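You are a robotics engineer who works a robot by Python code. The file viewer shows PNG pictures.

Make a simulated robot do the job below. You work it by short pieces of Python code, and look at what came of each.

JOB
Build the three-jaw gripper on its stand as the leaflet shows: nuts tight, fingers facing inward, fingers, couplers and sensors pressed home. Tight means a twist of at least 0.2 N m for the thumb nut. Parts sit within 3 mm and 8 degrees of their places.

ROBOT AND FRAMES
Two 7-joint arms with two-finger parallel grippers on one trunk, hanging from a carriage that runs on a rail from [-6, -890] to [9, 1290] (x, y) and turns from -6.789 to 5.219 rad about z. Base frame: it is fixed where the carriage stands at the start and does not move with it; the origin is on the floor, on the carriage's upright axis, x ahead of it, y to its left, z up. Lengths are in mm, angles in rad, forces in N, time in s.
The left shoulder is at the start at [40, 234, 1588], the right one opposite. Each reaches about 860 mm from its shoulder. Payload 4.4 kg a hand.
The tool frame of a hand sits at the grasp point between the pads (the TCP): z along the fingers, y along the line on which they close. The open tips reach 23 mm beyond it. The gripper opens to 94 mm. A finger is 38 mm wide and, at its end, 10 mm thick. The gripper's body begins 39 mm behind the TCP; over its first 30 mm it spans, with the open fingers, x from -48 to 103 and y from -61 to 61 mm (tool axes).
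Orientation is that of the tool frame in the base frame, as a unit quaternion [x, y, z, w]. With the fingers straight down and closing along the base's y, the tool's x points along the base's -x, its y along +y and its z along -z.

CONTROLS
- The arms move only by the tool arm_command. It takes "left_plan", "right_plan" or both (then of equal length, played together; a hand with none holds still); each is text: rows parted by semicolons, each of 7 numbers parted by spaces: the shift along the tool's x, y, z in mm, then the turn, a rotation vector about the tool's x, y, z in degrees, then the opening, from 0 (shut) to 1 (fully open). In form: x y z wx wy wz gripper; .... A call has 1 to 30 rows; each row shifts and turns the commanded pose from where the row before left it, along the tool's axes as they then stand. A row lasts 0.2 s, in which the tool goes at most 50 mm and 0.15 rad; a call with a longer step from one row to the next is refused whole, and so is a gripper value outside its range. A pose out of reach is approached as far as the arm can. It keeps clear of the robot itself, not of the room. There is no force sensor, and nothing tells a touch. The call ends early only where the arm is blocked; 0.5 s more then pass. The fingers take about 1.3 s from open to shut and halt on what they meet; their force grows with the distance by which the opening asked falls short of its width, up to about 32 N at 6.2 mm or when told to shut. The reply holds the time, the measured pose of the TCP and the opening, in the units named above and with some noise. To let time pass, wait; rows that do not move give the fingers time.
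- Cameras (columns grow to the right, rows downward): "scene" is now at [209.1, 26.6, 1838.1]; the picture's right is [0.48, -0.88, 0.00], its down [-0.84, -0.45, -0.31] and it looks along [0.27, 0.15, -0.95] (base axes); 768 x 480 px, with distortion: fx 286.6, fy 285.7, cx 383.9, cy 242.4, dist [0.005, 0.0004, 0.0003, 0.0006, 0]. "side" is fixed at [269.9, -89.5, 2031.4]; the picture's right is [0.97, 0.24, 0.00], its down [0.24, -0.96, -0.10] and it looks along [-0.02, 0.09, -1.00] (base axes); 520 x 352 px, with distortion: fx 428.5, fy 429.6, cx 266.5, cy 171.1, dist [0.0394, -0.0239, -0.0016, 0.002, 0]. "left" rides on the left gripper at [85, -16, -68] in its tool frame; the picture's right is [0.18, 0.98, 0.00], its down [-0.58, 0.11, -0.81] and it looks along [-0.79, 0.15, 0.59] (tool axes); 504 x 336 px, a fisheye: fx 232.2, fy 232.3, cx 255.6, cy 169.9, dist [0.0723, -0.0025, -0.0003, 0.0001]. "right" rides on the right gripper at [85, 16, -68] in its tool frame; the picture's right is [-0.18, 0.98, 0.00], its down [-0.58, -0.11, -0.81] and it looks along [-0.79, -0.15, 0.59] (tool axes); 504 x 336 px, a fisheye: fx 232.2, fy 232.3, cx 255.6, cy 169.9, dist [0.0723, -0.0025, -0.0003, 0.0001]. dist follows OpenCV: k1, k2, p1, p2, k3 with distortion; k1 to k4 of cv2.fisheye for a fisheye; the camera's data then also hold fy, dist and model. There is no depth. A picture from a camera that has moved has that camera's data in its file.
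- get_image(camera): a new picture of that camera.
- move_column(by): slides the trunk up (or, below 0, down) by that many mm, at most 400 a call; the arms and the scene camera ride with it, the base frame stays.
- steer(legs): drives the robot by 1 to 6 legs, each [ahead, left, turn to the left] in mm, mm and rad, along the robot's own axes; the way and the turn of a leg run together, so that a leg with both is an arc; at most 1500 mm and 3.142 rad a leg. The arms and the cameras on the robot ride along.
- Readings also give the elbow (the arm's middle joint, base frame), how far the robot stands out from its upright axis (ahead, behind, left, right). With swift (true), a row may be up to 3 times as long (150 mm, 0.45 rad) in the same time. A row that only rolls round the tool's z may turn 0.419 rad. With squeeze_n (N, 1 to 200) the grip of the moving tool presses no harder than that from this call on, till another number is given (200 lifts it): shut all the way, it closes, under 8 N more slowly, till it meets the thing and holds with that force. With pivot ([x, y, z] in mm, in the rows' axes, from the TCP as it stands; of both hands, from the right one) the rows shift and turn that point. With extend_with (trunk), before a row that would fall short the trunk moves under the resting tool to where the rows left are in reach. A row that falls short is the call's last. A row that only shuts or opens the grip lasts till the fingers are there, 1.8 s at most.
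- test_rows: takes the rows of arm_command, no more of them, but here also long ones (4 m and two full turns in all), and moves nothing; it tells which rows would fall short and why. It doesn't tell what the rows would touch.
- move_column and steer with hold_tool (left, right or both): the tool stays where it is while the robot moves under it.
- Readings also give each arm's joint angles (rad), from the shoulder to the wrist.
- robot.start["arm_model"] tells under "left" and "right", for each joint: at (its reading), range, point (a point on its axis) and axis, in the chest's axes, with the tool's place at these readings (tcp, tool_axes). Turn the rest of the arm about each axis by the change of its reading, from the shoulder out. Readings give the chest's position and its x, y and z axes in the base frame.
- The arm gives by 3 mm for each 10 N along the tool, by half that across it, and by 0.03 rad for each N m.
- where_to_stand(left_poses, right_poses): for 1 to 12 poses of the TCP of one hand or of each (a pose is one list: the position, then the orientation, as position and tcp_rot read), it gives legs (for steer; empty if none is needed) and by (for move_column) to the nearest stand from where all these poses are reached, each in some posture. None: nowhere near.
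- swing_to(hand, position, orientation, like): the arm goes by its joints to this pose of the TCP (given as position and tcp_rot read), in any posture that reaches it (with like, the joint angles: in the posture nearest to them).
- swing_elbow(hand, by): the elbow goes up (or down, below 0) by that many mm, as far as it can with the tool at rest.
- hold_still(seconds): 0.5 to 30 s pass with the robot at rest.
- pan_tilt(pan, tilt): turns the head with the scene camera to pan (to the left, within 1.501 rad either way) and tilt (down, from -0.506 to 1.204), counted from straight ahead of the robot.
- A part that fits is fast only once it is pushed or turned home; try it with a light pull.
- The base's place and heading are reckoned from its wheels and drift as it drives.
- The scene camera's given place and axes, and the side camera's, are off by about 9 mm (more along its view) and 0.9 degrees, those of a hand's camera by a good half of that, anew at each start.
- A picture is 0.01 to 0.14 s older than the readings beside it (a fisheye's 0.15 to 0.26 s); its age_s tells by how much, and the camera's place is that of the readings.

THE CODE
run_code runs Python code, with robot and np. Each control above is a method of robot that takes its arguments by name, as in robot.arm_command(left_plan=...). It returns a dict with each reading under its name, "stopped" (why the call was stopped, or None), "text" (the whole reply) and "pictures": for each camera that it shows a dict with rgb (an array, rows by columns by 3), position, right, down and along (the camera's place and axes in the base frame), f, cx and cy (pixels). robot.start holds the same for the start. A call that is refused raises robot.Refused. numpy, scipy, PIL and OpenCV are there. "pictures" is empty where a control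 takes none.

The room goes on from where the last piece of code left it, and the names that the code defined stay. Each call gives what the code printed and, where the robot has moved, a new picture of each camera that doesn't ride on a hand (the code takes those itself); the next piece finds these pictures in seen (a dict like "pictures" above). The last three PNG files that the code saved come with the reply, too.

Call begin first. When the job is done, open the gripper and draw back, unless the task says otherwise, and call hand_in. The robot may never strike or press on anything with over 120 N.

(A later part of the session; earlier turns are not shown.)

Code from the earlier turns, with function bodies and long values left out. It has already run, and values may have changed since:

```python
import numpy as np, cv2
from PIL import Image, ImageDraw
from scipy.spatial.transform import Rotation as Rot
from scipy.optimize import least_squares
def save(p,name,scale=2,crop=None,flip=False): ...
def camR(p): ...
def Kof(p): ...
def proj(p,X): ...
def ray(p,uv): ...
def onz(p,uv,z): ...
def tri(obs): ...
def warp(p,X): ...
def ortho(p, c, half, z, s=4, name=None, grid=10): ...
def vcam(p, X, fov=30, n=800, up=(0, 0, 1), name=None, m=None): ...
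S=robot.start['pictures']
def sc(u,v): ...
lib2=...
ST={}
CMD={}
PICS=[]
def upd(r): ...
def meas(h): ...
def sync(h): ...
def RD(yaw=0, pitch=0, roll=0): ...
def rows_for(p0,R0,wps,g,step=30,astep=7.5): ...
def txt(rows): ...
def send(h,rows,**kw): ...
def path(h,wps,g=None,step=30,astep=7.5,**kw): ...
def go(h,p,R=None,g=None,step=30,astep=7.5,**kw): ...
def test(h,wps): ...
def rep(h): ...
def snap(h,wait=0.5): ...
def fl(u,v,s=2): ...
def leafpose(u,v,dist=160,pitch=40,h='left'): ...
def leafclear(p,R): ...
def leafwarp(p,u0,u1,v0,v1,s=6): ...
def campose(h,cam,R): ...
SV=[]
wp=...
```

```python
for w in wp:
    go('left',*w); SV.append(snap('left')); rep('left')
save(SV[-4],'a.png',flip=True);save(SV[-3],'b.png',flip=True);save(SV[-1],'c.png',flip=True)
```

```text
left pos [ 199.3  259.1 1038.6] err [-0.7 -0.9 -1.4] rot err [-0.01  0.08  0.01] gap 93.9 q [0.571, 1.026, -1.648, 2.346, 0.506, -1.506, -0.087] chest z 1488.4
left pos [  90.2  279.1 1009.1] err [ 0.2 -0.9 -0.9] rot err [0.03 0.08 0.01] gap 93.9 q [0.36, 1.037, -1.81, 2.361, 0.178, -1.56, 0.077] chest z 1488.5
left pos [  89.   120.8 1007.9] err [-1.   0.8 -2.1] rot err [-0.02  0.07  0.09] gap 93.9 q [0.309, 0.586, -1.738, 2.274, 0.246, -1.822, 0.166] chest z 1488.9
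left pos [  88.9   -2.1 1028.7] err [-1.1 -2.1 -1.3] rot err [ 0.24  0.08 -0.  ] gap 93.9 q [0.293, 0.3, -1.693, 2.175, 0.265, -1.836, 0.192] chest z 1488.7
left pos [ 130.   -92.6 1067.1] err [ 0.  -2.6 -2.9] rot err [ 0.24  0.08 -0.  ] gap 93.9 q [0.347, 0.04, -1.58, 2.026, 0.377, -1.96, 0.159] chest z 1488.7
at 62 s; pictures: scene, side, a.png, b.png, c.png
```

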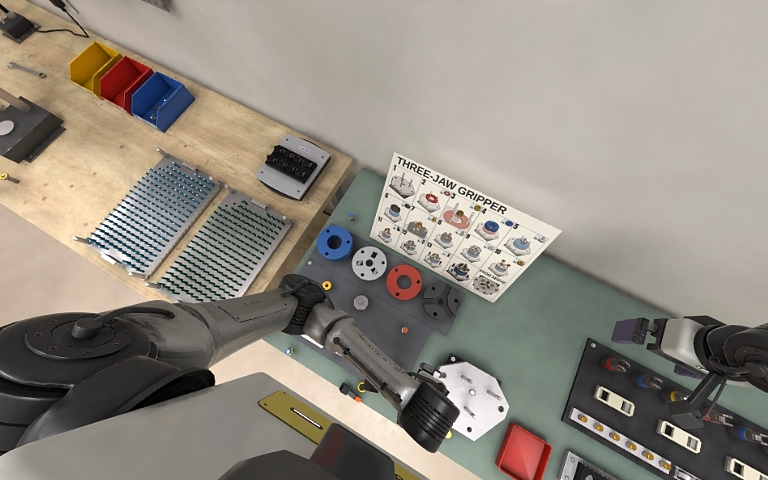

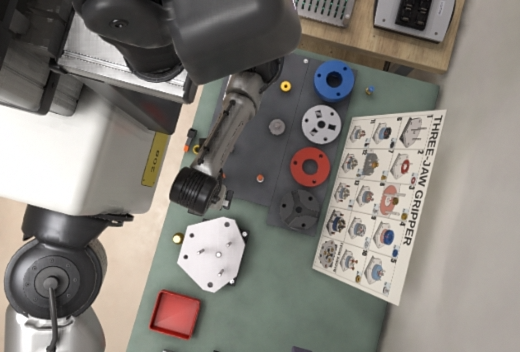

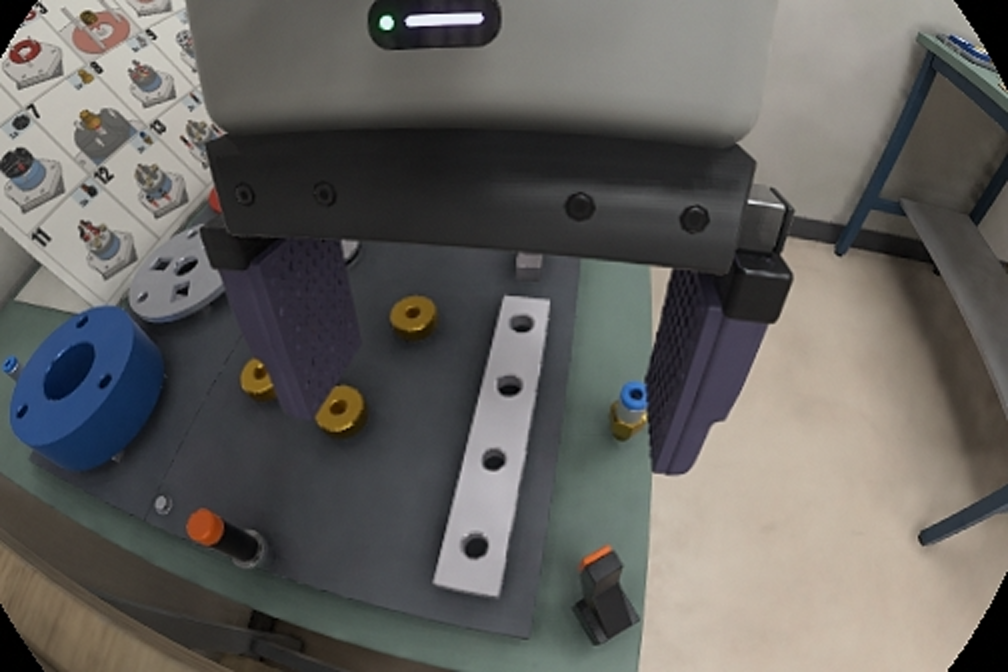

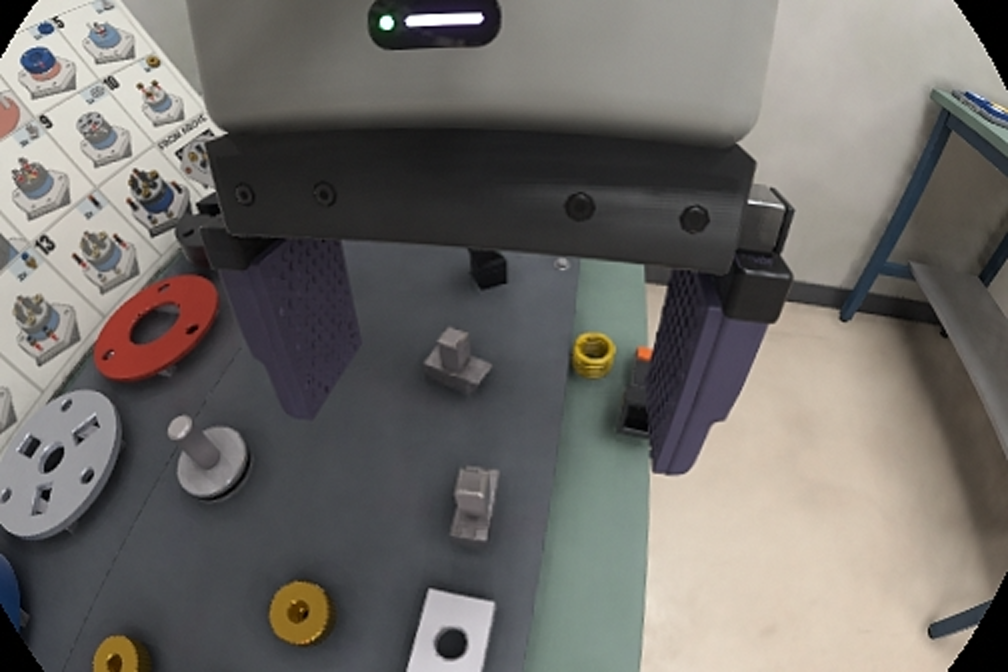

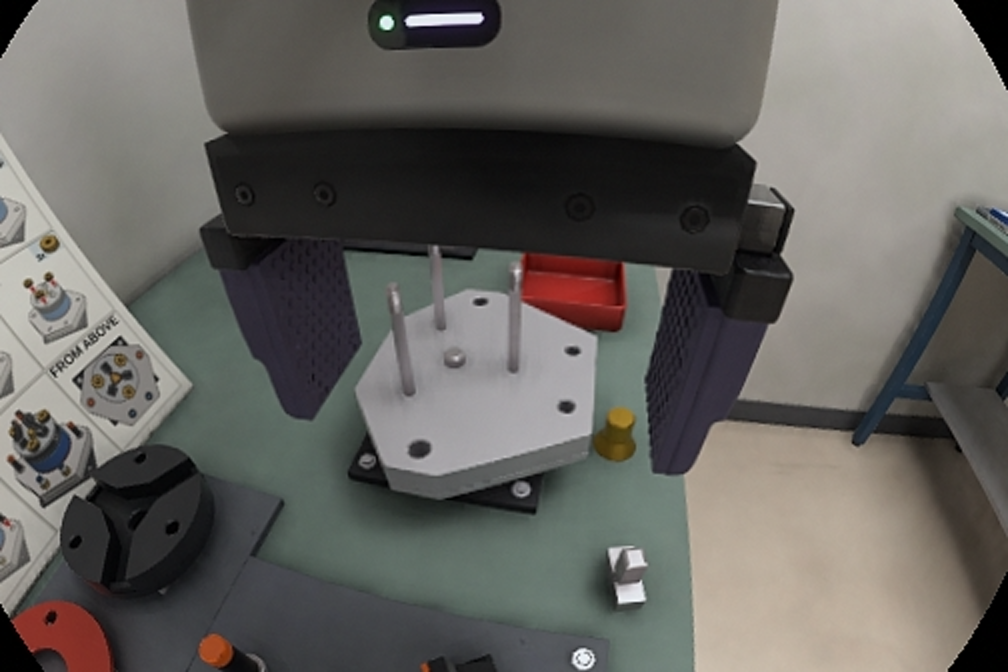

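```python
wp=[((200,-120,1070),RD(-90,-10)),((220,-170,1070),RD(-135,-10)),((200,-200,1070),RD(-180,-10)),((150,-60,1030),RD(-180,-10)),((130,60,1010),RD(-180,-10)),((130,200,1010),RD(-180,-10)),((250,200,1030),RD(-180,-15)),((300,150,1030),RD(-135,-15)),((330,40,1030),RD(-90,-15)),((330,160,1030),RD(-90,-15)),((340,250,1030),RD(-45,-10)),((330,170,1020),RD(0,-5)),((330,40,1020),RD(0,-5)),((320,-70,1020),RD(0,-5)),((300,50,1020),RD(45,0)),((260,150,1020),RD(80,0))]
print(test('left',wp[:6])); 
```

```text
every row is in reach
at 62 s; pictures: scene, side
```

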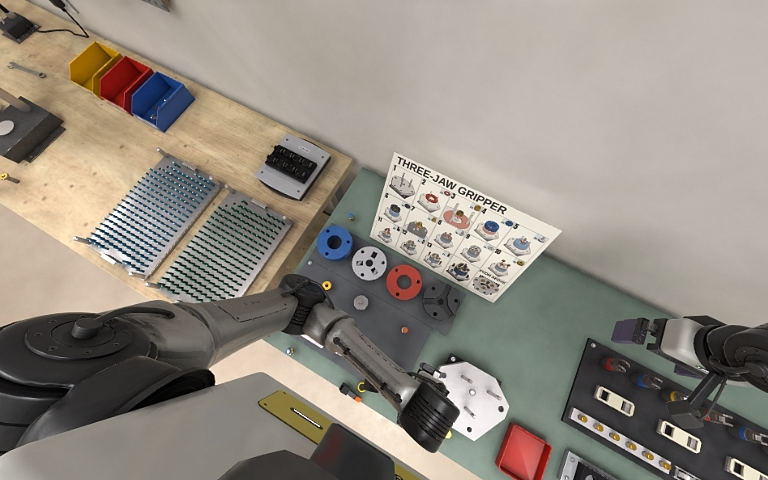

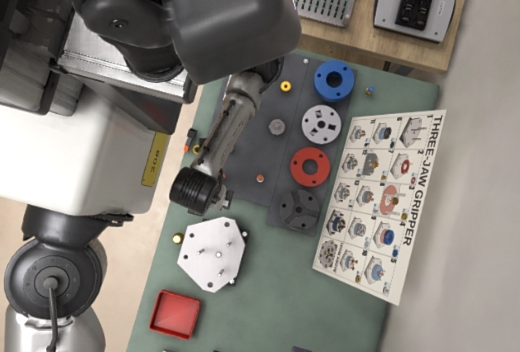

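```python
X,e=tri([(SV[0],fl(500,574)),(SV[-1],fl(393,286))]);print(X,e)
print(tri([(SV[0],fl(414,609)),(SV[-1],fl(420,448))]))
assert X[2]<1025
for w in wp:
    go('left',*w); SV.append(snap('left')); rep('left')
n=len(SV)-len(wp)
save(SV[n+2],'a.png',flip=True);save(SV[n+4],'b.png',flip=True);save(SV[n+8],'c.png',flip=True)
```

```text
[ 206.84 -192.76 1018.08] [4.5 4.5]
(array([ 188.47, -153.32,  943.13]), array([5.23, 5.23]))
left pos [ 200.1 -121.9 1068.3] err [ 0.1 -1.9 -1.7] rot err [ 0.07  0.   -0.  ] gap 93.9 q [0.639, -0.091, -1.649, 1.775, 0.702, -1.929, 0.253] chest z 1488.3
left pos [ 220.2 -169.9 1066.8] err [ 0.2  0.1 -3.2] rot err [ 0.16 -0.24  0.2 ] gap 93.9 q [0.911, -0.251, -1.881, 1.642, 0.866, -1.686, -0.342] chest z 1488.2
left pos [ 200.1 -201.3 1067.9] err [ 0.1 -1.3 -2.1] rot err [ 0.11 -0.21  0.01] gap 93.9 q [0.967, -0.328, -1.972, 1.644, 0.838, -1.552, -1.009] chest z 1488.4
left pos [ 150.3  -62.2 1027.8] err [ 0.3 -2.2 -2.2] rot err [ 0.11 -0.21  0.01] gap 93.9 q [0.929, -0.065, -2.171, 2.011, 0.63, -1.569, -0.799] chest z 1488.4
left pos [ 128.4   59.1 1010.1] err [-1.6 -0.9  0.1] rot err [ 0.11 -0.21  0.01] gap 93.9 q [0.878, 0.239, -2.304, 2.225, 0.367, -1.574, -0.799] chest z 1488.7
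left pos [ 129.2  199.  1010.2] err [-0.8 -1.   0.2] rot err [ 0.11 -0.1   0.01] gap 93.9 q [0.702, 0.829, -2.171, 2.361, 0.056, -1.417, -1.189] chest z 1489.1
left pos [ 249.7  199.  1027.4] err [-0.3 -1.  -2.6] rot err [ 0.24  0.18 -0.08] gap 93.9 q [0.913, 0.85, -2.049, 2.29, 0.279, -1.309, -1.328] chest z 1489.1
left pos [ 300.4  148.4 1028.4] err [ 0.4 -1.6 -1.6] rot err [ 0.12 -0.    0.07] gap 93.9 q [0.787, 0.651, -1.73, 2.124, 0.517, -1.604, -0.744] chest z 1489.1
left pos [ 329.2   39.3 1030.6] err [-0.8 -0.7  0.6] rot err [ 0.44  0.   -0.  ] gap 93.9 q [0.665, 0.304, -1.457, 1.815, 0.66, -1.859, -0.127] chest z 1488.8
left pos [ 330.5  158.  1028. ] err [ 0.5 -2.  -2. ] rot err [ 0.19 -0.08 -0.01] gap 93.9 q [0.649, 0.616, -1.431, 1.988, 0.668, -1.752, -0.225] chest z 1488.8
left pos [ 341.   249.  1029.2] err [ 1.  -1.  -0.8] rot err [ 0.09 -0.21 -0.37] gap 93.9 q [0.48, 0.834, -1.134, 1.981, 0.817, -1.607, 0.244] chest z 1488.8
left pos [ 330.1  167.7 1018.6] err [ 0.1 -2.3 -1.4] rot err [0.   0.04 0.  ] gap 93.9 q [0.339, 0.644, -1.0, 1.981, 0.702, -1.644, 1.031] chest z 1489.4
left pos [ 329.8   38.5 1019.7] err [-0.2 -1.5 -0.3] rot err [0.   0.04 0.  ] gap 93.9 q [0.396, 0.325, -1.096, 1.841, 0.586, -1.759, 1.15] chest z 1489.4
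left pos [ 321.6  -69.7 1019.4] err [ 1.6  0.3 -0.6] rot err [-0.    0.04 -0.11] gap 93.9 q [0.435, 0.068, -1.173, 1.646, 0.515, -1.777, 1.229] chest z 1488.1
left pos [ 299.5   48.9 1018.5] err [-0.5 -1.1 -1.5] rot err [ 0.06  0.15 -0.08] gap 93.9 q [0.176, 0.297, -0.942, 1.962, 0.328, -1.815, 1.803] chest z 1488.4
Traceback (most recent call last):
  File "code17", line 6, in <module>
    go('left',*w); SV.append(snap('left')); rep('left')
    ~~^^^^^^^^^^^
Refused: row 1 steps farther than a row can; nothing moved
at 92 s; pictures: scene, side
```

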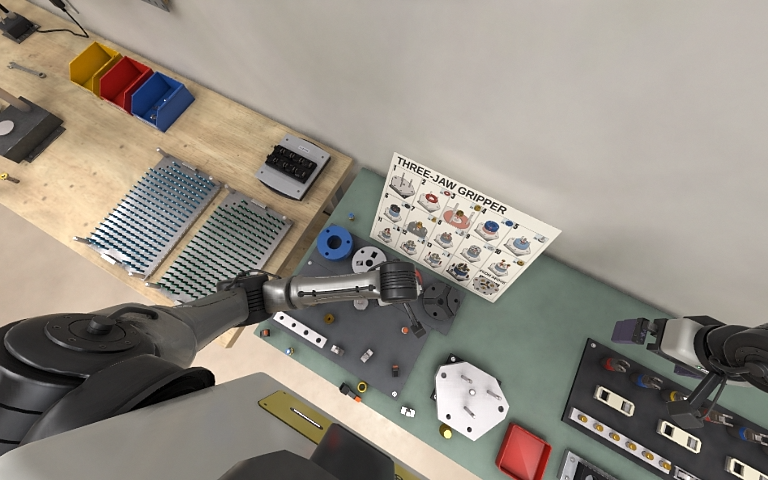

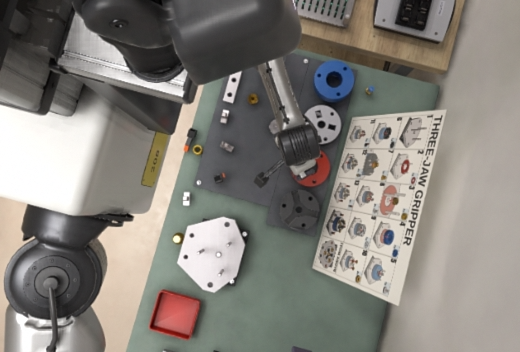

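```python
lib2=lib2.replace("if ang>1e-6 and np.hypot(w[0],w[1])<1e-7:","if ang>1e-6 and np.hypot(w[0],w[1])<1e-7 and np.linalg.norm(p1-p0)<1e-6:")
src=lib2[lib2.index('def rows_for'):lib2.index('def txt')]; exec(src); open('lib2.py','w').write(lib2)
go('left',*wp[-1]); SV.append(snap('left')); rep('left')
go('left',(250,250,1060),RD(0,0))
n=len(SV)-len(wp)
save(SV[n+2],'a.png',flip=True);save(SV[n+4],'b.png',flip=True);save(SV[n+8],'c.png',flip=True)
```

```text
left pos [ 259.8  148.6 1017.9] err [-0.2 -1.4 -2.1] rot err [ 0.07 -0.09 -0.23] gap 93.9 q [-0.106, 0.436, -0.665, 2.161, 0.274, -1.785, 2.192] chest z 1488.6
at 97 s; pictures: scene, side, a.png, b.png, c.png
```

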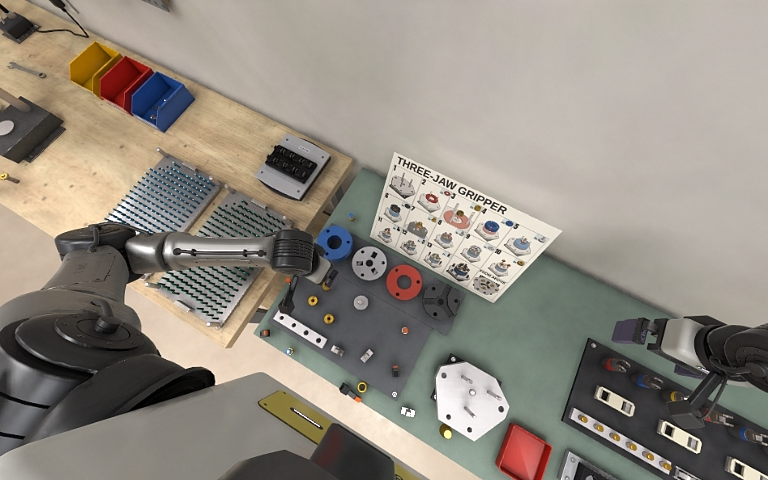

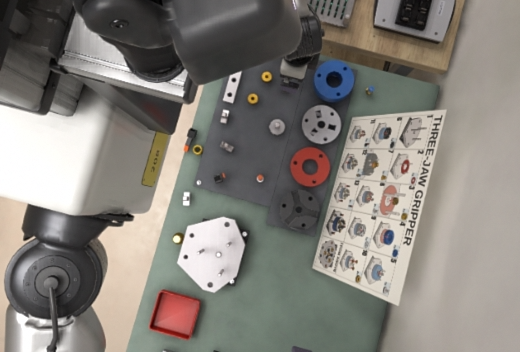

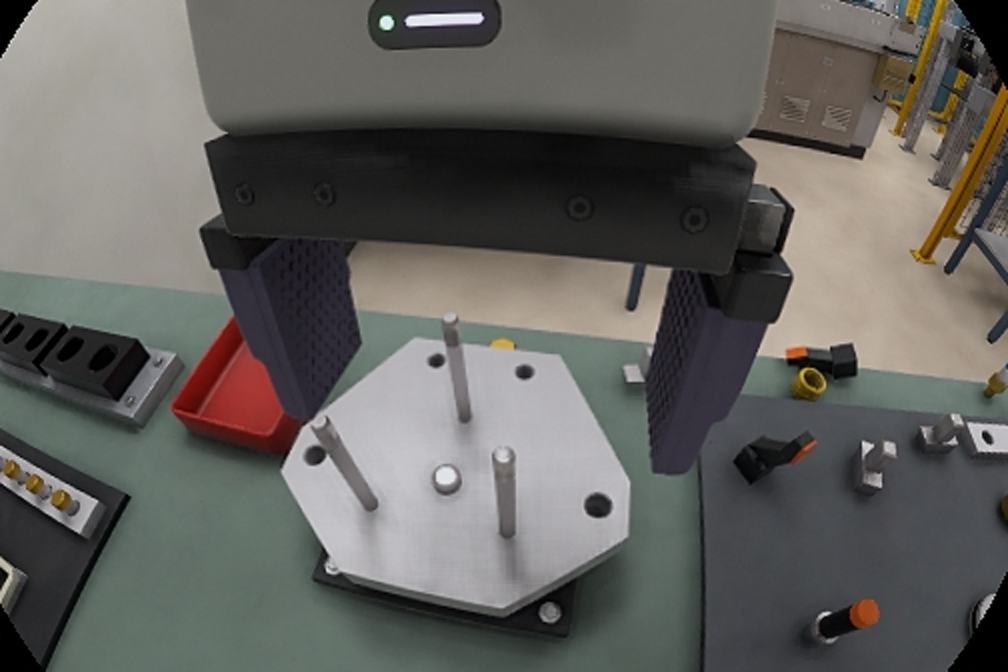

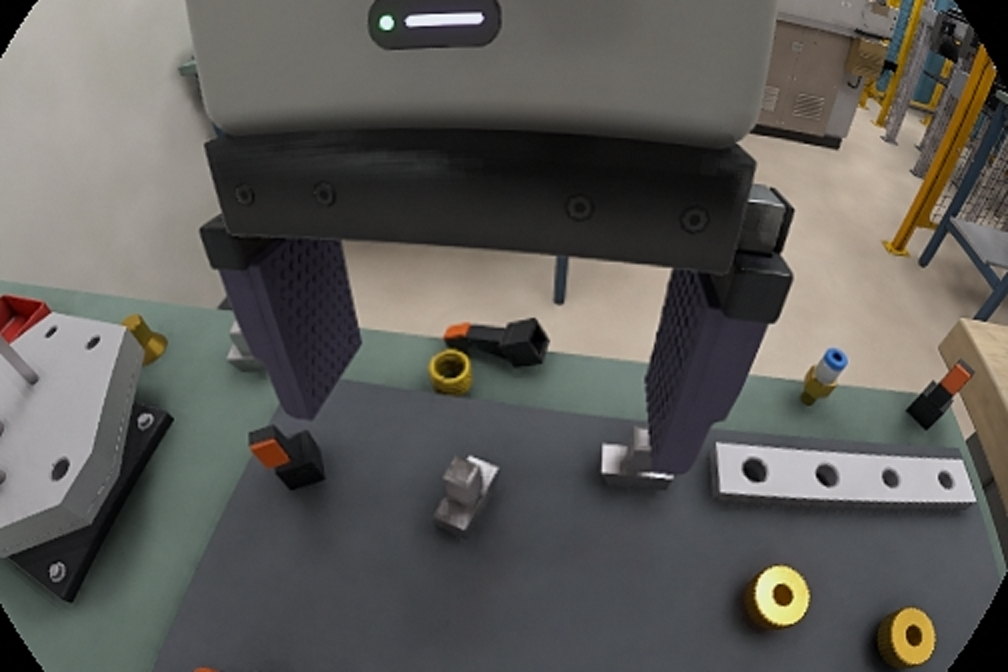

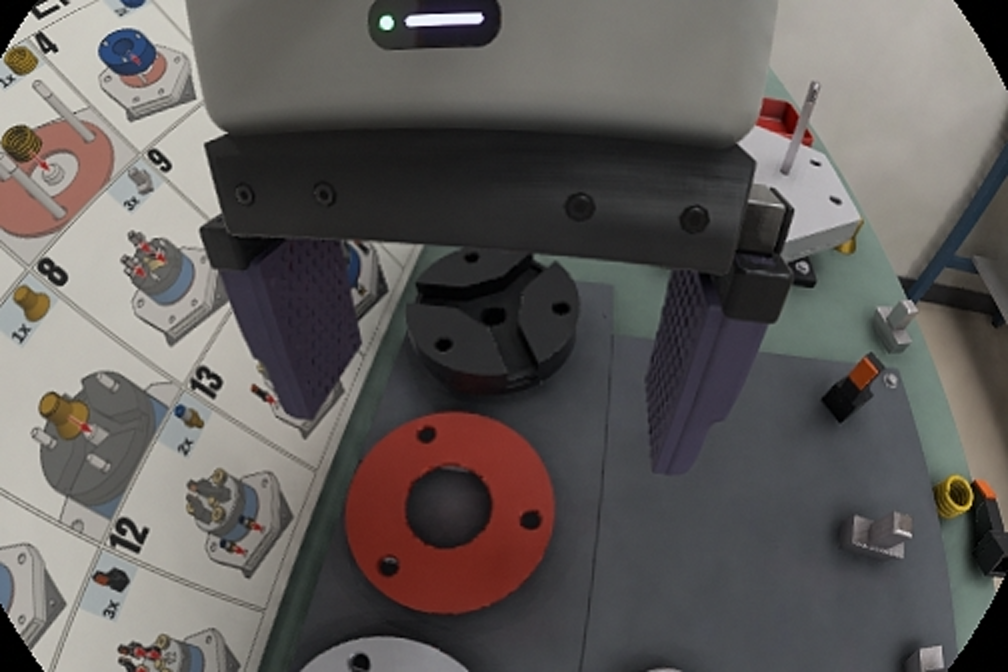

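```python
go('left',(300,400,1200),RD(0,0))
wp=[((300,-220,1090),RD(0,0)),((180,-220,1080),RD(0,-20)),((310,-60,1020),RD(0,-5)),((310,60,1020),RD(20,-5)),((230,40,1020),RD(-45,-10)),((320,20,1030),RD(-90,-10)),((190,-110,1070),RD(-90,0)),((200,-210,1075),RD(-135,-10)),((200,-220,1075),RD(-180,-10)),((140,-30,1020),RD(-180,-10)),((160,100,1020),RD(-225,-10)),((310,20,1030),RD(-270,-10)),((320,-120,1030),RD(-270,0)),((170,-260,1075),RD(-270,0))]
print(test('right',wp[:7]))
SR=[]
for w in wp:
    go('right',*w); SR.append(snap('right')); rep('right')
save(SR[1],'a.png',flip=True);save(SR[11],'b.png',flip=True);save(SR[13],'c.png',flip=True)
```

```text
every row is in reach
right pos [ 297.1 -220.3 1089.5] err [-2.9 -0.3 -0.5] rot err [ 0.   -0.11  0.  ] gap 94.2 q [0.955, 0.97, -1.719, 2.285, -2.281, 1.335, -1.712] chest z 1488.6
right pos [ 179.1 -219.1 1081.4] err [-0.9  0.9  1.4] rot err [ 0.13 -0.08  0.09] gap 94.2 q [0.853, 0.991, -1.801, 2.381, -2.112, 1.36, -1.67] chest z 1488.4
right pos [ 308.9  -59.4 1020.4] err [-1.1  0.6  0.4] rot err [0.   0.27 0.  ] gap 94.2 q [0.876, 0.471, -1.723, 1.927, -2.234, 1.391, -1.581] chest z 1488.4
right pos [ 310.4   60.8 1020.3] err [0.4 0.8 0.3] rot err [-0.1   0.22 -0.28] gap 94.2 q [0.922, 0.126, -1.775, 1.681, -2.164, 1.422, -1.815] chest z 1488.4
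right pos [ 230.6   40.9 1020.9] err [0.6 0.9 0.9] rot err [-0.03  0.31  0.18] gap 94.2 q [0.614, 0.276, -1.587, 1.932, -2.41, 1.501, -0.726] chest z 1488.0
right pos [ 319.8   20.  1029.8] err [-0.2  0.  -0.2] rot err [-0.02  0.25 -0.06] gap 94.2 q [0.532, 0.319, -1.312, 1.869, -2.501, 1.517, -0.216] chest z 1489.4
right pos [ 190.  -110.1 1071.3] err [ 0.  -0.1  1.3] rot err [ 0.16  0.16 -0.08] gap 94.2 q [0.445, 0.649, -1.477, 2.384, -2.63, 1.747, 0.016] chest z 1488.6
right pos [ 199.1 -209.3 1075.1] err [-0.9  0.7  0.1] rot err [-0.07  0.03  0.1 ] gap 94.2 q [0.188, 1.035, -1.213, 2.487, -2.744, 1.384, 0.565] chest z 1488.6
right pos [ 199.5 -221.3 1075.5] err [-0.5 -1.3  0.5] rot err [-0.36  0.02  0.2 ] gap 94.2 q [0.049, 0.974, -1.082, 2.494, -2.864, 1.546, 1.281] chest z 1489.0
right pos [ 137.8  -31.5 1021.2] err [-2.2 -1.5  1.2] rot err [0.1  0.36 0.12] gap 94.2 q [0.675, 0.314, -2.023, 2.206, -2.819, 1.696, 2.066] chest z 1488.5
right pos [ 158.5  100.  1020.9] err [-1.5  0.   0.9] rot err [-0.04  0.08 -0.11] gap 94.2 q [0.576, -0.033, -1.81, 1.824, -2.642, 1.84, 2.702] chest z 1488.8
right pos [ 310.    18.7 1029.3] err [ 0.  -1.3 -0.7] rot err [-0.23 -0.01 -0.16] gap 94.2 q [0.59, 0.188, -1.407, 1.778, -2.546, 1.854, 3.016] chest z 1488.3
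right pos [ 318.7 -120.2 1031. ] err [-1.3 -0.2  1. ] rot err [ 0.08  0.08 -0.  ] gap 94.2 q [0.52, 0.618, -1.281, 2.04, -2.471, 1.59, 2.854] chest z 1488.3
right pos [ 171.  -259.5 1076.2] err [1.  0.5 1.2] rot err [ 0.08  0.08 -0.  ] gap 94.2 q [0.276, 1.162, -1.34, 2.501, -2.644, 1.403, 2.946] chest z 1488.1
at 130 s; pictures: scene, side, a.png, b.png, c.png
```

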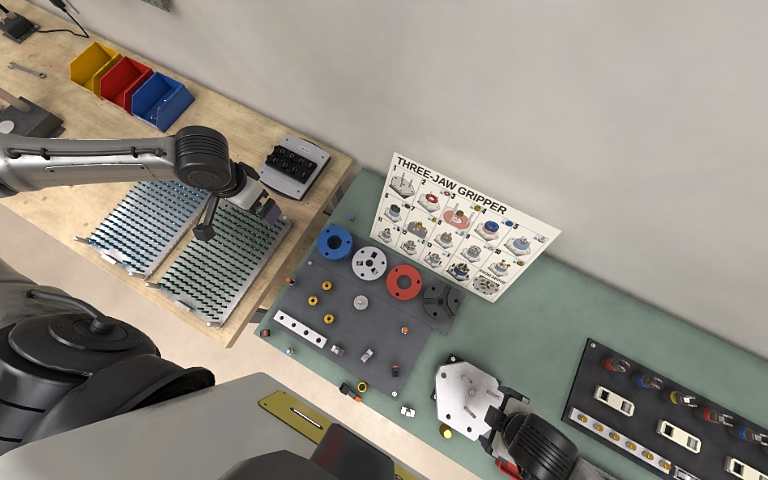

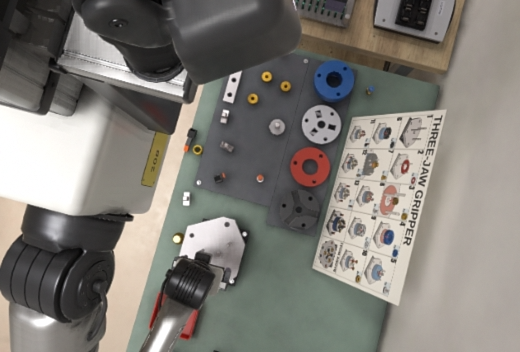

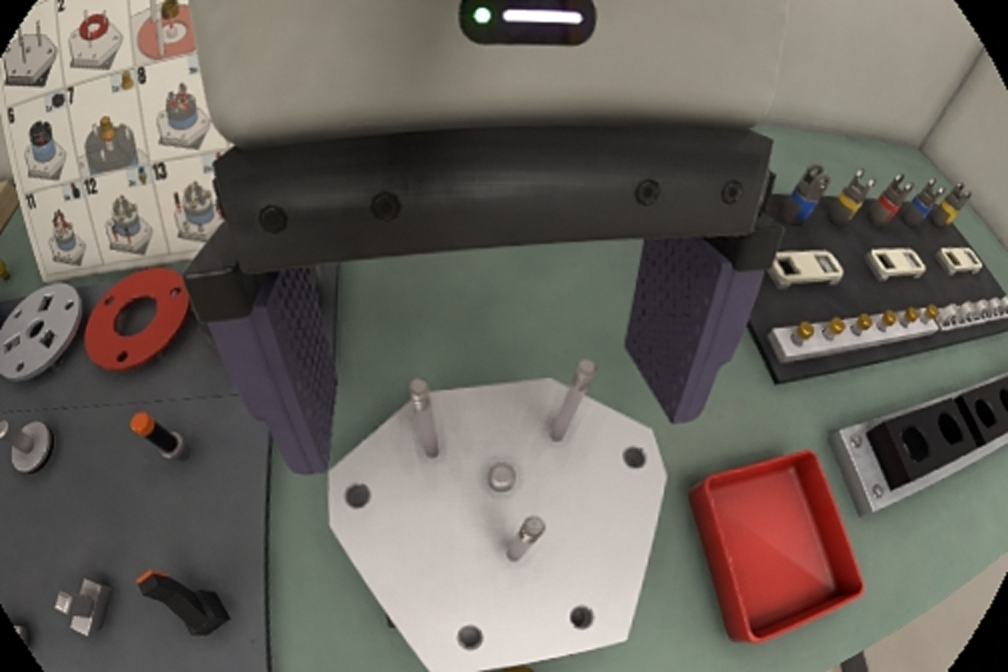

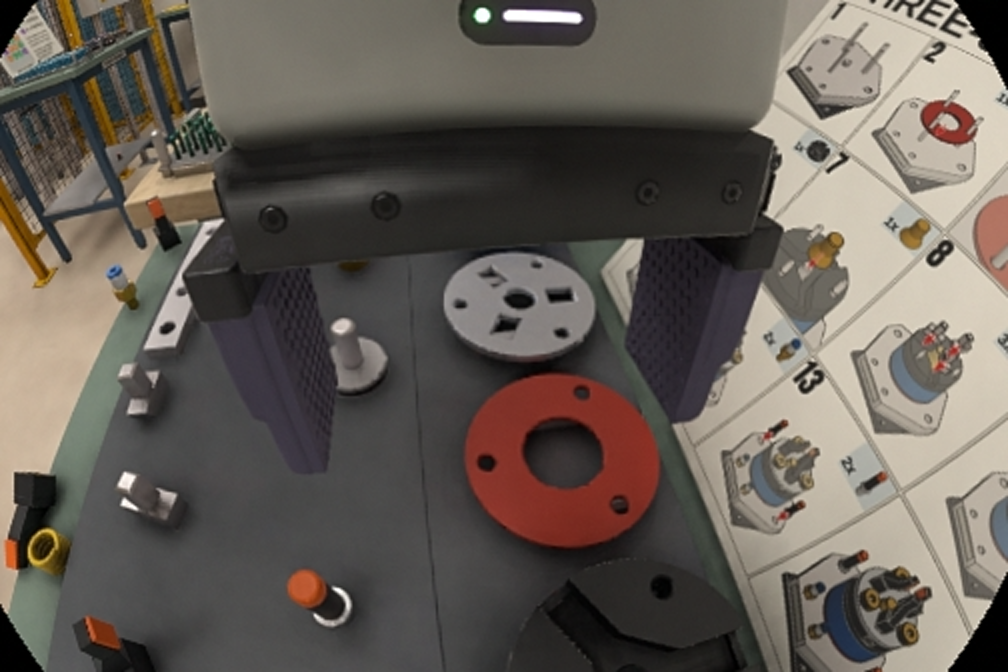

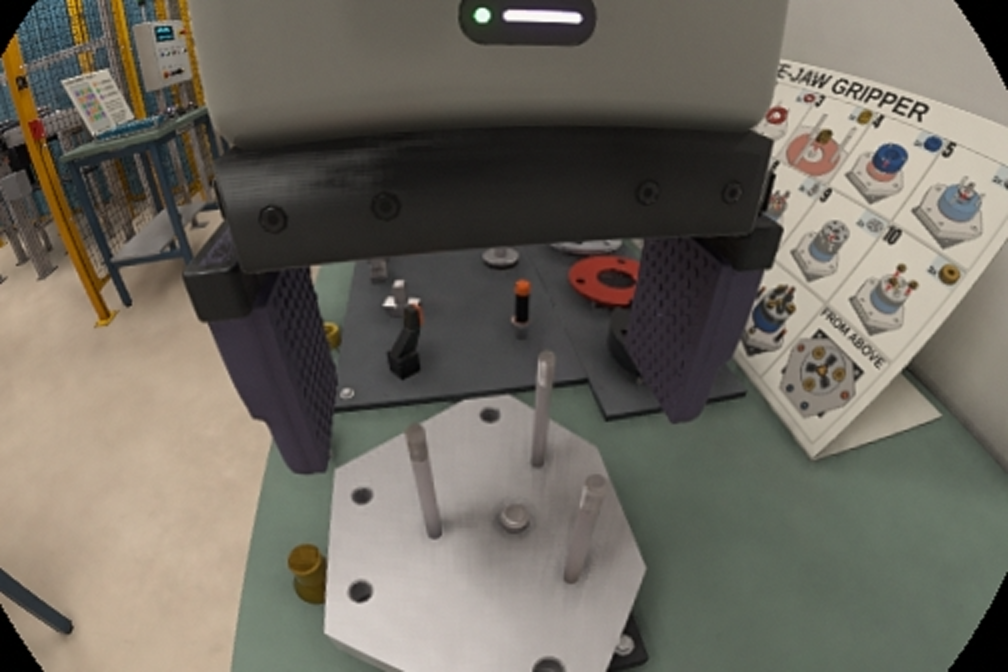

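```python
GM={}
for h in('left','right'):
    ps=[p for p in PICS if p['hand']==h]
    Rs=Rot.concatenate([p['R'].inv()*Rot.from_matrix(camR(p)) for p in ps]); Rm=Rs.mean()
    ts=np.array([p['R'].inv().apply(p['position']-p['tcp']) for p in ps])
    print(h,ts.mean(0),ts.std(0),np.degrees((Rs*Rm.inv()).magnitude()).mean())
    GM[h]=(ts.mean(0),Rm)
def prep(p):
    if 'Rt' in p: return
    h=p['hand']; p['pos0']=np.array(p['position']); p['Rt']=Rot.from_matrix(camR(p))*GM[h][1].inv()
    p['pt']=0.5*(p['tcp']+p['pos0']-p['Rt'].apply(GM[h][0]))
for p in PICS: prep(p)
def setcam(p,mount,dp=None):
    t,Rm=mount; Rt=p['Rt']; pt=p['pt']
    if dp is not None: Rt=Rot.from_rotvec(dp[3:]/200)*Rt; pt=pt+dp[:3]
    M=(Rt*Rm).as_matrix(); p['position']=pt+Rt.apply(t); p['right'],p['down'],p['along']=M.T
    return p
obs={'hL':[(SV[0],414,609),(SV[2],891,579),(SV[11],420,448),(SV[14],598,505),(SV[16],60,468),(SR[1],357,495),(SR[13],489,414)],
'hR':[(SV[0],735,651),(SV[11],480,301),(SV[14],315,455),(SR[1],634,457)],
'cL':[(SV[11],566,407),(SV[14],525,372),(SV[16],93,342),(SV[20],836,200),(SR[1],470,637),(SR[13],361,495)],
'cR':[(SV[11],573,351),(SV[14],436,360),(SV[16],51,331),(SV[20],816,162),(SR[1],581,616),(SR[13],360,591)],
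'gF':[(SV[2],509,334),(SV[4],876,373),(SV[5],527,339),(SV[9],192,330),(SV[20],531,520),(SR[1],122,357),(SR[11],486,462)],
'gR':[(SV[2],575,264),(SV[4],894,301),(SV[5],469,310),(SV[9],164,288),(SV[20],427,434),(SR[1],175,293),(SR[11],619,505)],
'r1':[(SV[5],807,492),(SV[8],521,323),(SV[9],451,642),(SV[16],755,469),(SR[11],167,328)],
'r2':[(SV[5],821,544),(SV[8],509,385),(SV[16],827,475)],
'r4':[(SV[8],475,545),(SV[16],946,480)],
'nA':[(SV[2],214,537),(SV[4],670,632),(SV[5],727,491),(SV[8],413,314),(SV[9],298,611),(SV[16],783,595)],
'bF':[(SV[2],182,273),(SV[4],514,301),(SV[5],457,581),(SV[8],105,381)],
'cF':[(SV[5],503,438),(SV[9],87,475),(SR[11],460,303),(SR[1],18,369)]}
names=list(obs)
X0=np.array([tri([(p,fl(u,v)) for p,u,v in obs[k]])[0] for k in names])
def mounts(x): return {h:(GM[h][0]+x[6*i:6*i+3],Rot.from_rotvec(x[6*i+3:6*i+6]/200)*GM[h][1]) for i,h in enumerate(('left','right'))}
def res(x):
    m=mounts(x); X=x[12:].reshape(-1,3); o=[]
    for k,Xk in zip(names,X):
        for p,u,v in obs[k]:
            setcam(p,m[p['hand']]); o.append(proj(p,Xk)-fl(u,v))
    return np.r_[np.concatenate(o),x[:12]/20]
s=least_squares(res,np.r_[np.zeros(12),X0.ravel()],loss='soft_l1',f_scale=0.7)
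print(s.x[:12],np.sqrt(np.mean(s.fun[:-12]**2)))
MT=mounts(s.x); print(MT['left'][0],MT['right'][0])
i=0
for k,Xk in zip(names,s.x[12:].reshape(-1,3)):
    n=len(obs[k]); print(k,Xk,np.linalg.norm(s.fun[i:i+2*n].reshape(-1,2),axis=1)); i+=2*n
for p in PICS: setcam(p,MT[p['hand']])
```

```text
left [ 84.98 -15.62 -68.52] [1.19 1.04 0.97] 0.10672794456975841
right [ 85.49  15.67 -69.74] [1.32 1.43 0.53] 0.14218929898630644
[ 7.56 -5.93 -3.46 -0.59  2.05 -1.25  8.79  1.36 -0.02 -0.18 -1.25 -1.63] 0.4095847326871778
[ 92.54 -21.55 -71.98] [ 94.28  17.03 -69.77]
hL [ 183.99 -153.26  932.7 ] [0.53 1.06 1.05 0.42 0.42 0.63 0.66]
hR [ 182.91 -310.25  930.33] [0.99 0.27 0.35 0.44]
cL [ 104.41 -202.6   932.22] [0.32 0.46 0.86 0.58 0.56 0.62]
cR [ 104.08 -258.6   932.45] [0.6  0.62 0.66 0.72 0.1  0.29]
gF [314.19  49.28 899.48] [0.68 0.44 0.32 0.94 0.31 0.41 0.32]
gR [375.31  13.3  899.66] [0.18 1.58 0.33 0.83 0.44 0.18 0.52]
r1 [ 96.03 183.07 895.43] [0.16 0.29 0.07 0.11 0.31]
r2 [ 96.24 224.67 894.94] [0.33 0.48 0.35]
r4 [ 96.53 308.79 894.91] [0.27 0.37]
nA [159.82 188.24 899.91] [0.78 1.06 0.73 0.93 0.3  0.24]
bF [315.91 284.76 930.31] [0.25 0.23 0.34 0.52]
cF [314.47 167.17 902.75] [0.18 0.08 0.67 0.73]
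at 130 s; pictures: none, as the robot has not moved
```

```python
for p in PICS:
    p['ptc']=p['pos0']-p['Rt'].apply(GM[p['hand']][0])
for p in SV[:14]+SR[:8]:
    print(p['hand'],p['tcp'],p['ptc']-p['tcp'],np.degrees((p['Rt']*p['R'].inv()).as_rotvec()))
for mode in('tcp','cam','mix'):
  for rm in ('R','Rt'):
    for p in PICS:
        p.setdefault('Rt0',p['Rt'])
        p['pt']={'tcp':p['tcp'],'cam':p['ptc'],'mix':.5*(p['tcp']+p['ptc'])}[mode]
        p['Rt']=p['R'] if rm=='R' else p['Rt0']
    s=least_squares(res,np.r_[np.zeros(12),X0.ravel()],loss='soft_l1',f_scale=0.7)
    print(mode,rm,s.x[:12],np.sqrt(np.mean(s.fun[:-12]**2)))
```

```text
left [ 257.6 -185.8 1070.6] [-0.34  0.84 -0.11] [ 0.04 -0.04  0.07]
left [ 225.8  -84.9 1055.2] [ 0.73 -2.41 -0.48] [0.   0.03 0.04]
left [ 227.    34.8 1036.6] [ 0.24  0.09 -1.33] [ 0.01 -0.03  0.02]
left [ 226.2  153.  1034.4] [ 1.82 -1.21  2.1 ] [ 0.02  0.05 -0.08]
left [ 226.6  275.7 1034.4] [ 0.52 -0.41  1.2 ] [-0.03  0.04 -0.01]
left [ 299.1  279.1 1079.1] [1.93 1.51 0.01] [-0.04  0.03 -0.07]
left [ 300.   278.  1079.2] [ 0.73  1.4  -0.6 ] [-0.02 -0.03 -0.07]
left [ 199.3  259.1 1038.6] [2.25 0.68 0.6 ] [ 0.06 -0.06  0.04]
left [  90.2  279.1 1009.1] [-0.28 -0.12 -0.48] [ 0.03 -0.    0.1 ]
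left [  89.   120.8 1007.9] [ 1.32 -0.85  0.22] [0.1  0.1  0.03]
left [  88.9   -2.1 1028.7] [1.65 0.91 0.44] [-0.1   0.01  0.09]
left [ 130.   -92.6 1067.1] [0.62 0.05 0.94] [-0.14 -0.13  0.03]
left [ 200.1 -121.9 1068.3] [-0.58  0.01 -0.28] [-0.13  0.08  0.01]
left [ 220.2 -169.9 1066.8] [-0.35 -0.42  1.19] [-0.09 -0.04 -0.05]
right [ 297.1 -220.3 1089.5] [ 0.4  -1.71 -0.73] [-0.08  0.12  0.04]
right [ 179.1 -219.1 1081.4] [-0.67 -1.96  0.59] [-0.   -0.13 -0.11]
right [ 308.9  -59.4 1020.4] [ 0.92 -1.53  0.21] [-0.07  0.01  0.02]
right [ 310.4   60.8 1020.3] [-2.04  0.17  0.14] [-0.01 -0.   -0.08]
right [ 230.6   40.9 1020.9] [-2.34 -0.06  1.16] [-0.07 -0.    0.02]
right [ 319.8   20.  1029.8] [-0.03 -2.21  0.17] [ 0.06 -0.04  0.01]
right [ 190.  -110.1 1071.3] [-1.3  -0.69 -0.5 ] [-0.02  0.06 -0.03]
right [ 199.1 -209.3 1075.1] [-0.44 -0.49  0.83] [-0.11  0.09  0.03]
tcp R [ 8.12 -6.23 -4.49 -0.8   2.08 -1.42  8.28  2.62 -3.47 -0.2   0.17 -1.05] 0.4986125389334963
tcp Rt [ 7.71 -6.36 -4.03 -0.77  2.33 -1.38  8.37  2.24 -2.37  0.04 -0.01 -1.52] 0.4901068716709817
cam R [ 8.   -5.12 -3.55 -0.32  1.41 -1.04  8.89  0.33  0.67 -0.81 -2.13 -1.5 ] 0.6903656693228106
cam Rt [ 7.56 -5.42 -2.64 -0.48  1.59 -1.04  8.73  0.16  1.97 -0.5  -2.18 -1.87] 0.6528296831503302
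mix R [ 8.01 -5.74 -4.13 -0.56  1.82 -1.27  8.87  1.59 -1.02 -0.44 -1.26 -1.25] 0.4404248700708555
mix Rt [ 7.56 -5.93 -3.46 -0.59  2.05 -1.25  8.79  1.36 -0.02 -0.18 -1.25 -1.63] 0.40958485613837187
at 130 s; pictures: none, as the robot has not moved
```

```python
def snap(h,wait=0.5):
    if wait: upd(robot.hold_still(seconds=wait))
    p=robot.get_image(camera=h)['pictures'][h]
    p['hand']=h; p['id']=len(PICS)
    if h in('left','right'):
        p['tcp'],p['R']=meas(h); p['gap']=ST[h+'_finger_gap']; p['q']=ST[h+'_joint angles']; p['cmd']=CMD[h]; p['chest']=ST['chest position']
        prep(p); p['ptc']=p['pos0']-p['Rt'].apply(GM[h][0]); p['Rt0']=p['Rt']; setcam(p,MT[h])
    PICS.append(p); return p
go('right',(180,-240,1075),RD(-270,0))
TS=[]
for d in [(0,0,0),(0,0,-.5),(0,0,-.5),(0,0,-1),(0,0,-1),(0,0,-2),(0,0,-2),(0,0,-5),(0,0,5),(1,0,0),(2,0,0),(5,0,0),(10,0,0),(-18,0,7)]:
    go('right',CMD['right'][0]+d); e0=meas('right')[0]-CMD['right'][0]; p=snap('right'); TS.append(p)
    print(d,e0,p['tcp']-p['cmd'][0],p['ptc']-p['cmd'][0],ST['chest position'],ST['left_position'],p['q'])
```

```text
(0, 0, 0) [0.2 0.4 2.8] [0.2 0.4 2.8] [-1.34 -0.53  3.16] [-1.2, -0.5, 1488.1] [298.9, 399.1, 1197.0] [0.298, 1.087, -1.326, 2.491, -2.623, 1.471, 2.953]
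(0, 0, -0.5) [-0.1  1.   1.1] [-0.1  1.   1.2] [-1.75  0.06  1.52] [-1.2, -0.5, 1488.1] [298.9, 399.1, 1197.0] [0.295, 1.086, -1.328, 2.491, -2.628, 1.471, 2.955]
(0, 0, -0.5) [-0.1  1.   1.7] [-0.1  1.   1.7] [-1.75  0.06  2.02] [-1.2, -0.5, 1488.1] [298.9, 399.1, 1196.9] [0.295, 1.086, -1.328, 2.491, -2.628, 1.471, 2.955]
(0, 0, -1) [-2.2  0.3  2.4] [-2.3  0.2  2.4] [-2.7  -1.01  2.17] [-1.2, -0.5, 1488.1] [298.9, 399.1, 1197.0] [0.29, 1.089, -1.328, 2.487, -2.634, 1.466, 2.955]
(0, 0, -1) [-2.   0.3  1.7] [-2.1  0.4  1.7] [-3.95  0.41  1.96] [-1.2, -0.5, 1488.1] [298.9, 399.1, 1196.9] [0.29, 1.087, -1.33, 2.485, -2.635, 1.464, 2.953]
(0, 0, -2) [-2.  -0.3 -1.2] [-2.  -0.3 -1.2] [-3.53 -0.77  1.37] [-1.2, -0.5, 1488.1] [298.9, 399.1, 1197.0] [0.286, 1.086, -1.33, 2.478, -2.639, 1.459, 2.951]
(0, 0, -2) [-1.4 -0.4  1.3] [-1.4 -0.4  1.3] [-3.47 -0.31  1.36] [-1.2, -0.5, 1488.1] [298.9, 399.1, 1197.0] [0.284, 1.084, -1.332, 2.471, -2.641, 1.454, 2.95]
(0, 0, -5) [-1.3 -0.1  0.2] [-1.1 -0.5  0.5] [-2.92  0.19  1.69] [-1.2, -0.5, 1488.1] [298.9, 399.1, 1197.0] [0.278, 1.079, -1.333, 2.459, -2.649, 1.447, 2.948]
(0, 0, 5) [-1.5 -0.3  1.5] [-1.6 -0.2  1.4] [-2.33 -0.12  0.82] [-1.2, -0.5, 1488.1] [298.9, 399.1, 1197.0] [0.281, 1.082, -1.33, 2.471, -2.644, 1.456, 2.95]
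(1, 0, 0) [-2.2  2.   0.5] [-2.3  2.   0.5] [-2.49  0.86  0.31] [-1.2, -0.5, 1488.1] [298.9, 399.1, 1196.9] [0.283, 1.082, -1.326, 2.47, -2.639, 1.454, 2.946]
(2, 0, 0) [-1.1 -0.6  0.3] [-1.1 -0.5  0.4] [-3.26 -2.03 -0.07] [-1.2, -0.5, 1488.1] [298.9, 399.1, 1197.0] [0.286, 1.082, -1.325, 2.466, -2.634, 1.454, 2.944]
(5, 0, 0) [-3.5  0.4  1.7] [-3.1  0.5  1.8] [-3.44  0.12  1.2 ] [-1.2, -0.5, 1488.1] [298.9, 399.1, 1197.0] [0.295, 1.077, -1.316, 2.461, -2.62, 1.459, 2.937]
(10, 0, 0) [-0.9 -0.5  0.1] [-1.  -0.6  0. ] [-2.95 -0.28  0.5 ] [-1.2, -0.5, 1488.1] [298.9, 399.1, 1197.0] [0.314, 1.07, -1.3, 2.443, -2.588, 1.459, 2.92]
(-18, 0, 7) [-1.2  0.2  0.5] [-1.3  0.3  0.5] [-1.12 -0.49  0.86] [-0.1, -0.1, 1486.6] [298.6, 399.8, 1197.2] [0.307, 1.091, -1.337, 2.494, -2.623, 1.471, 2.96]
at 145 s; pictures: scene, side
```

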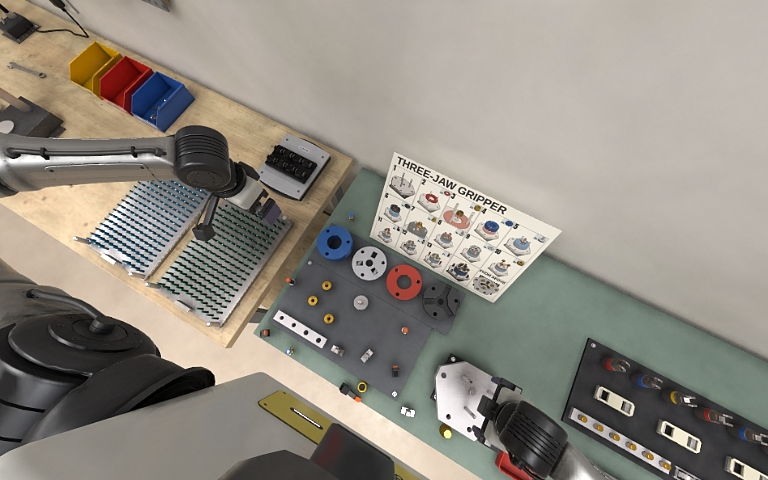

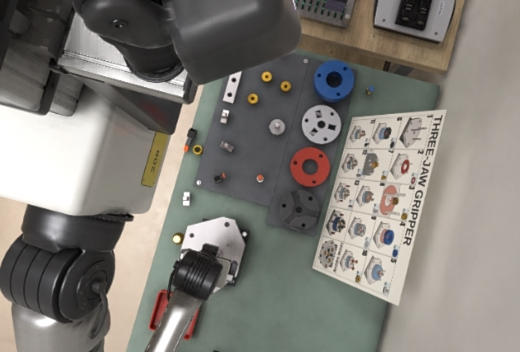

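```python
for p in PICS:
    p['pt']=.5*(p['tcp']+p['ptc']); p['Rt']=p['Rt0']; setcam(p,MT[p['hand']])
import pickle
def dump(): pickle.dump(PICS,open('pics.pkl','wb'))
dump()
ortho(SR[1],(165,-232),(90,110),932.3,5,'a.png',10)
A=[ortho(SV[21],(355,167),60,902.7,6),ortho(SV[20],(355,49),60,899.5,6)]
B=[ortho(SV[22],(355,285),60,930.3,6),ortho(SV[25],(355,-69),60,918,6)]
Image.fromarray(np.hstack(A)).save('b.png');Image.fromarray(np.hstack(B)).save('c.png')
```

```text
at 145 s; pictures: a.png, b.png, c.png
```

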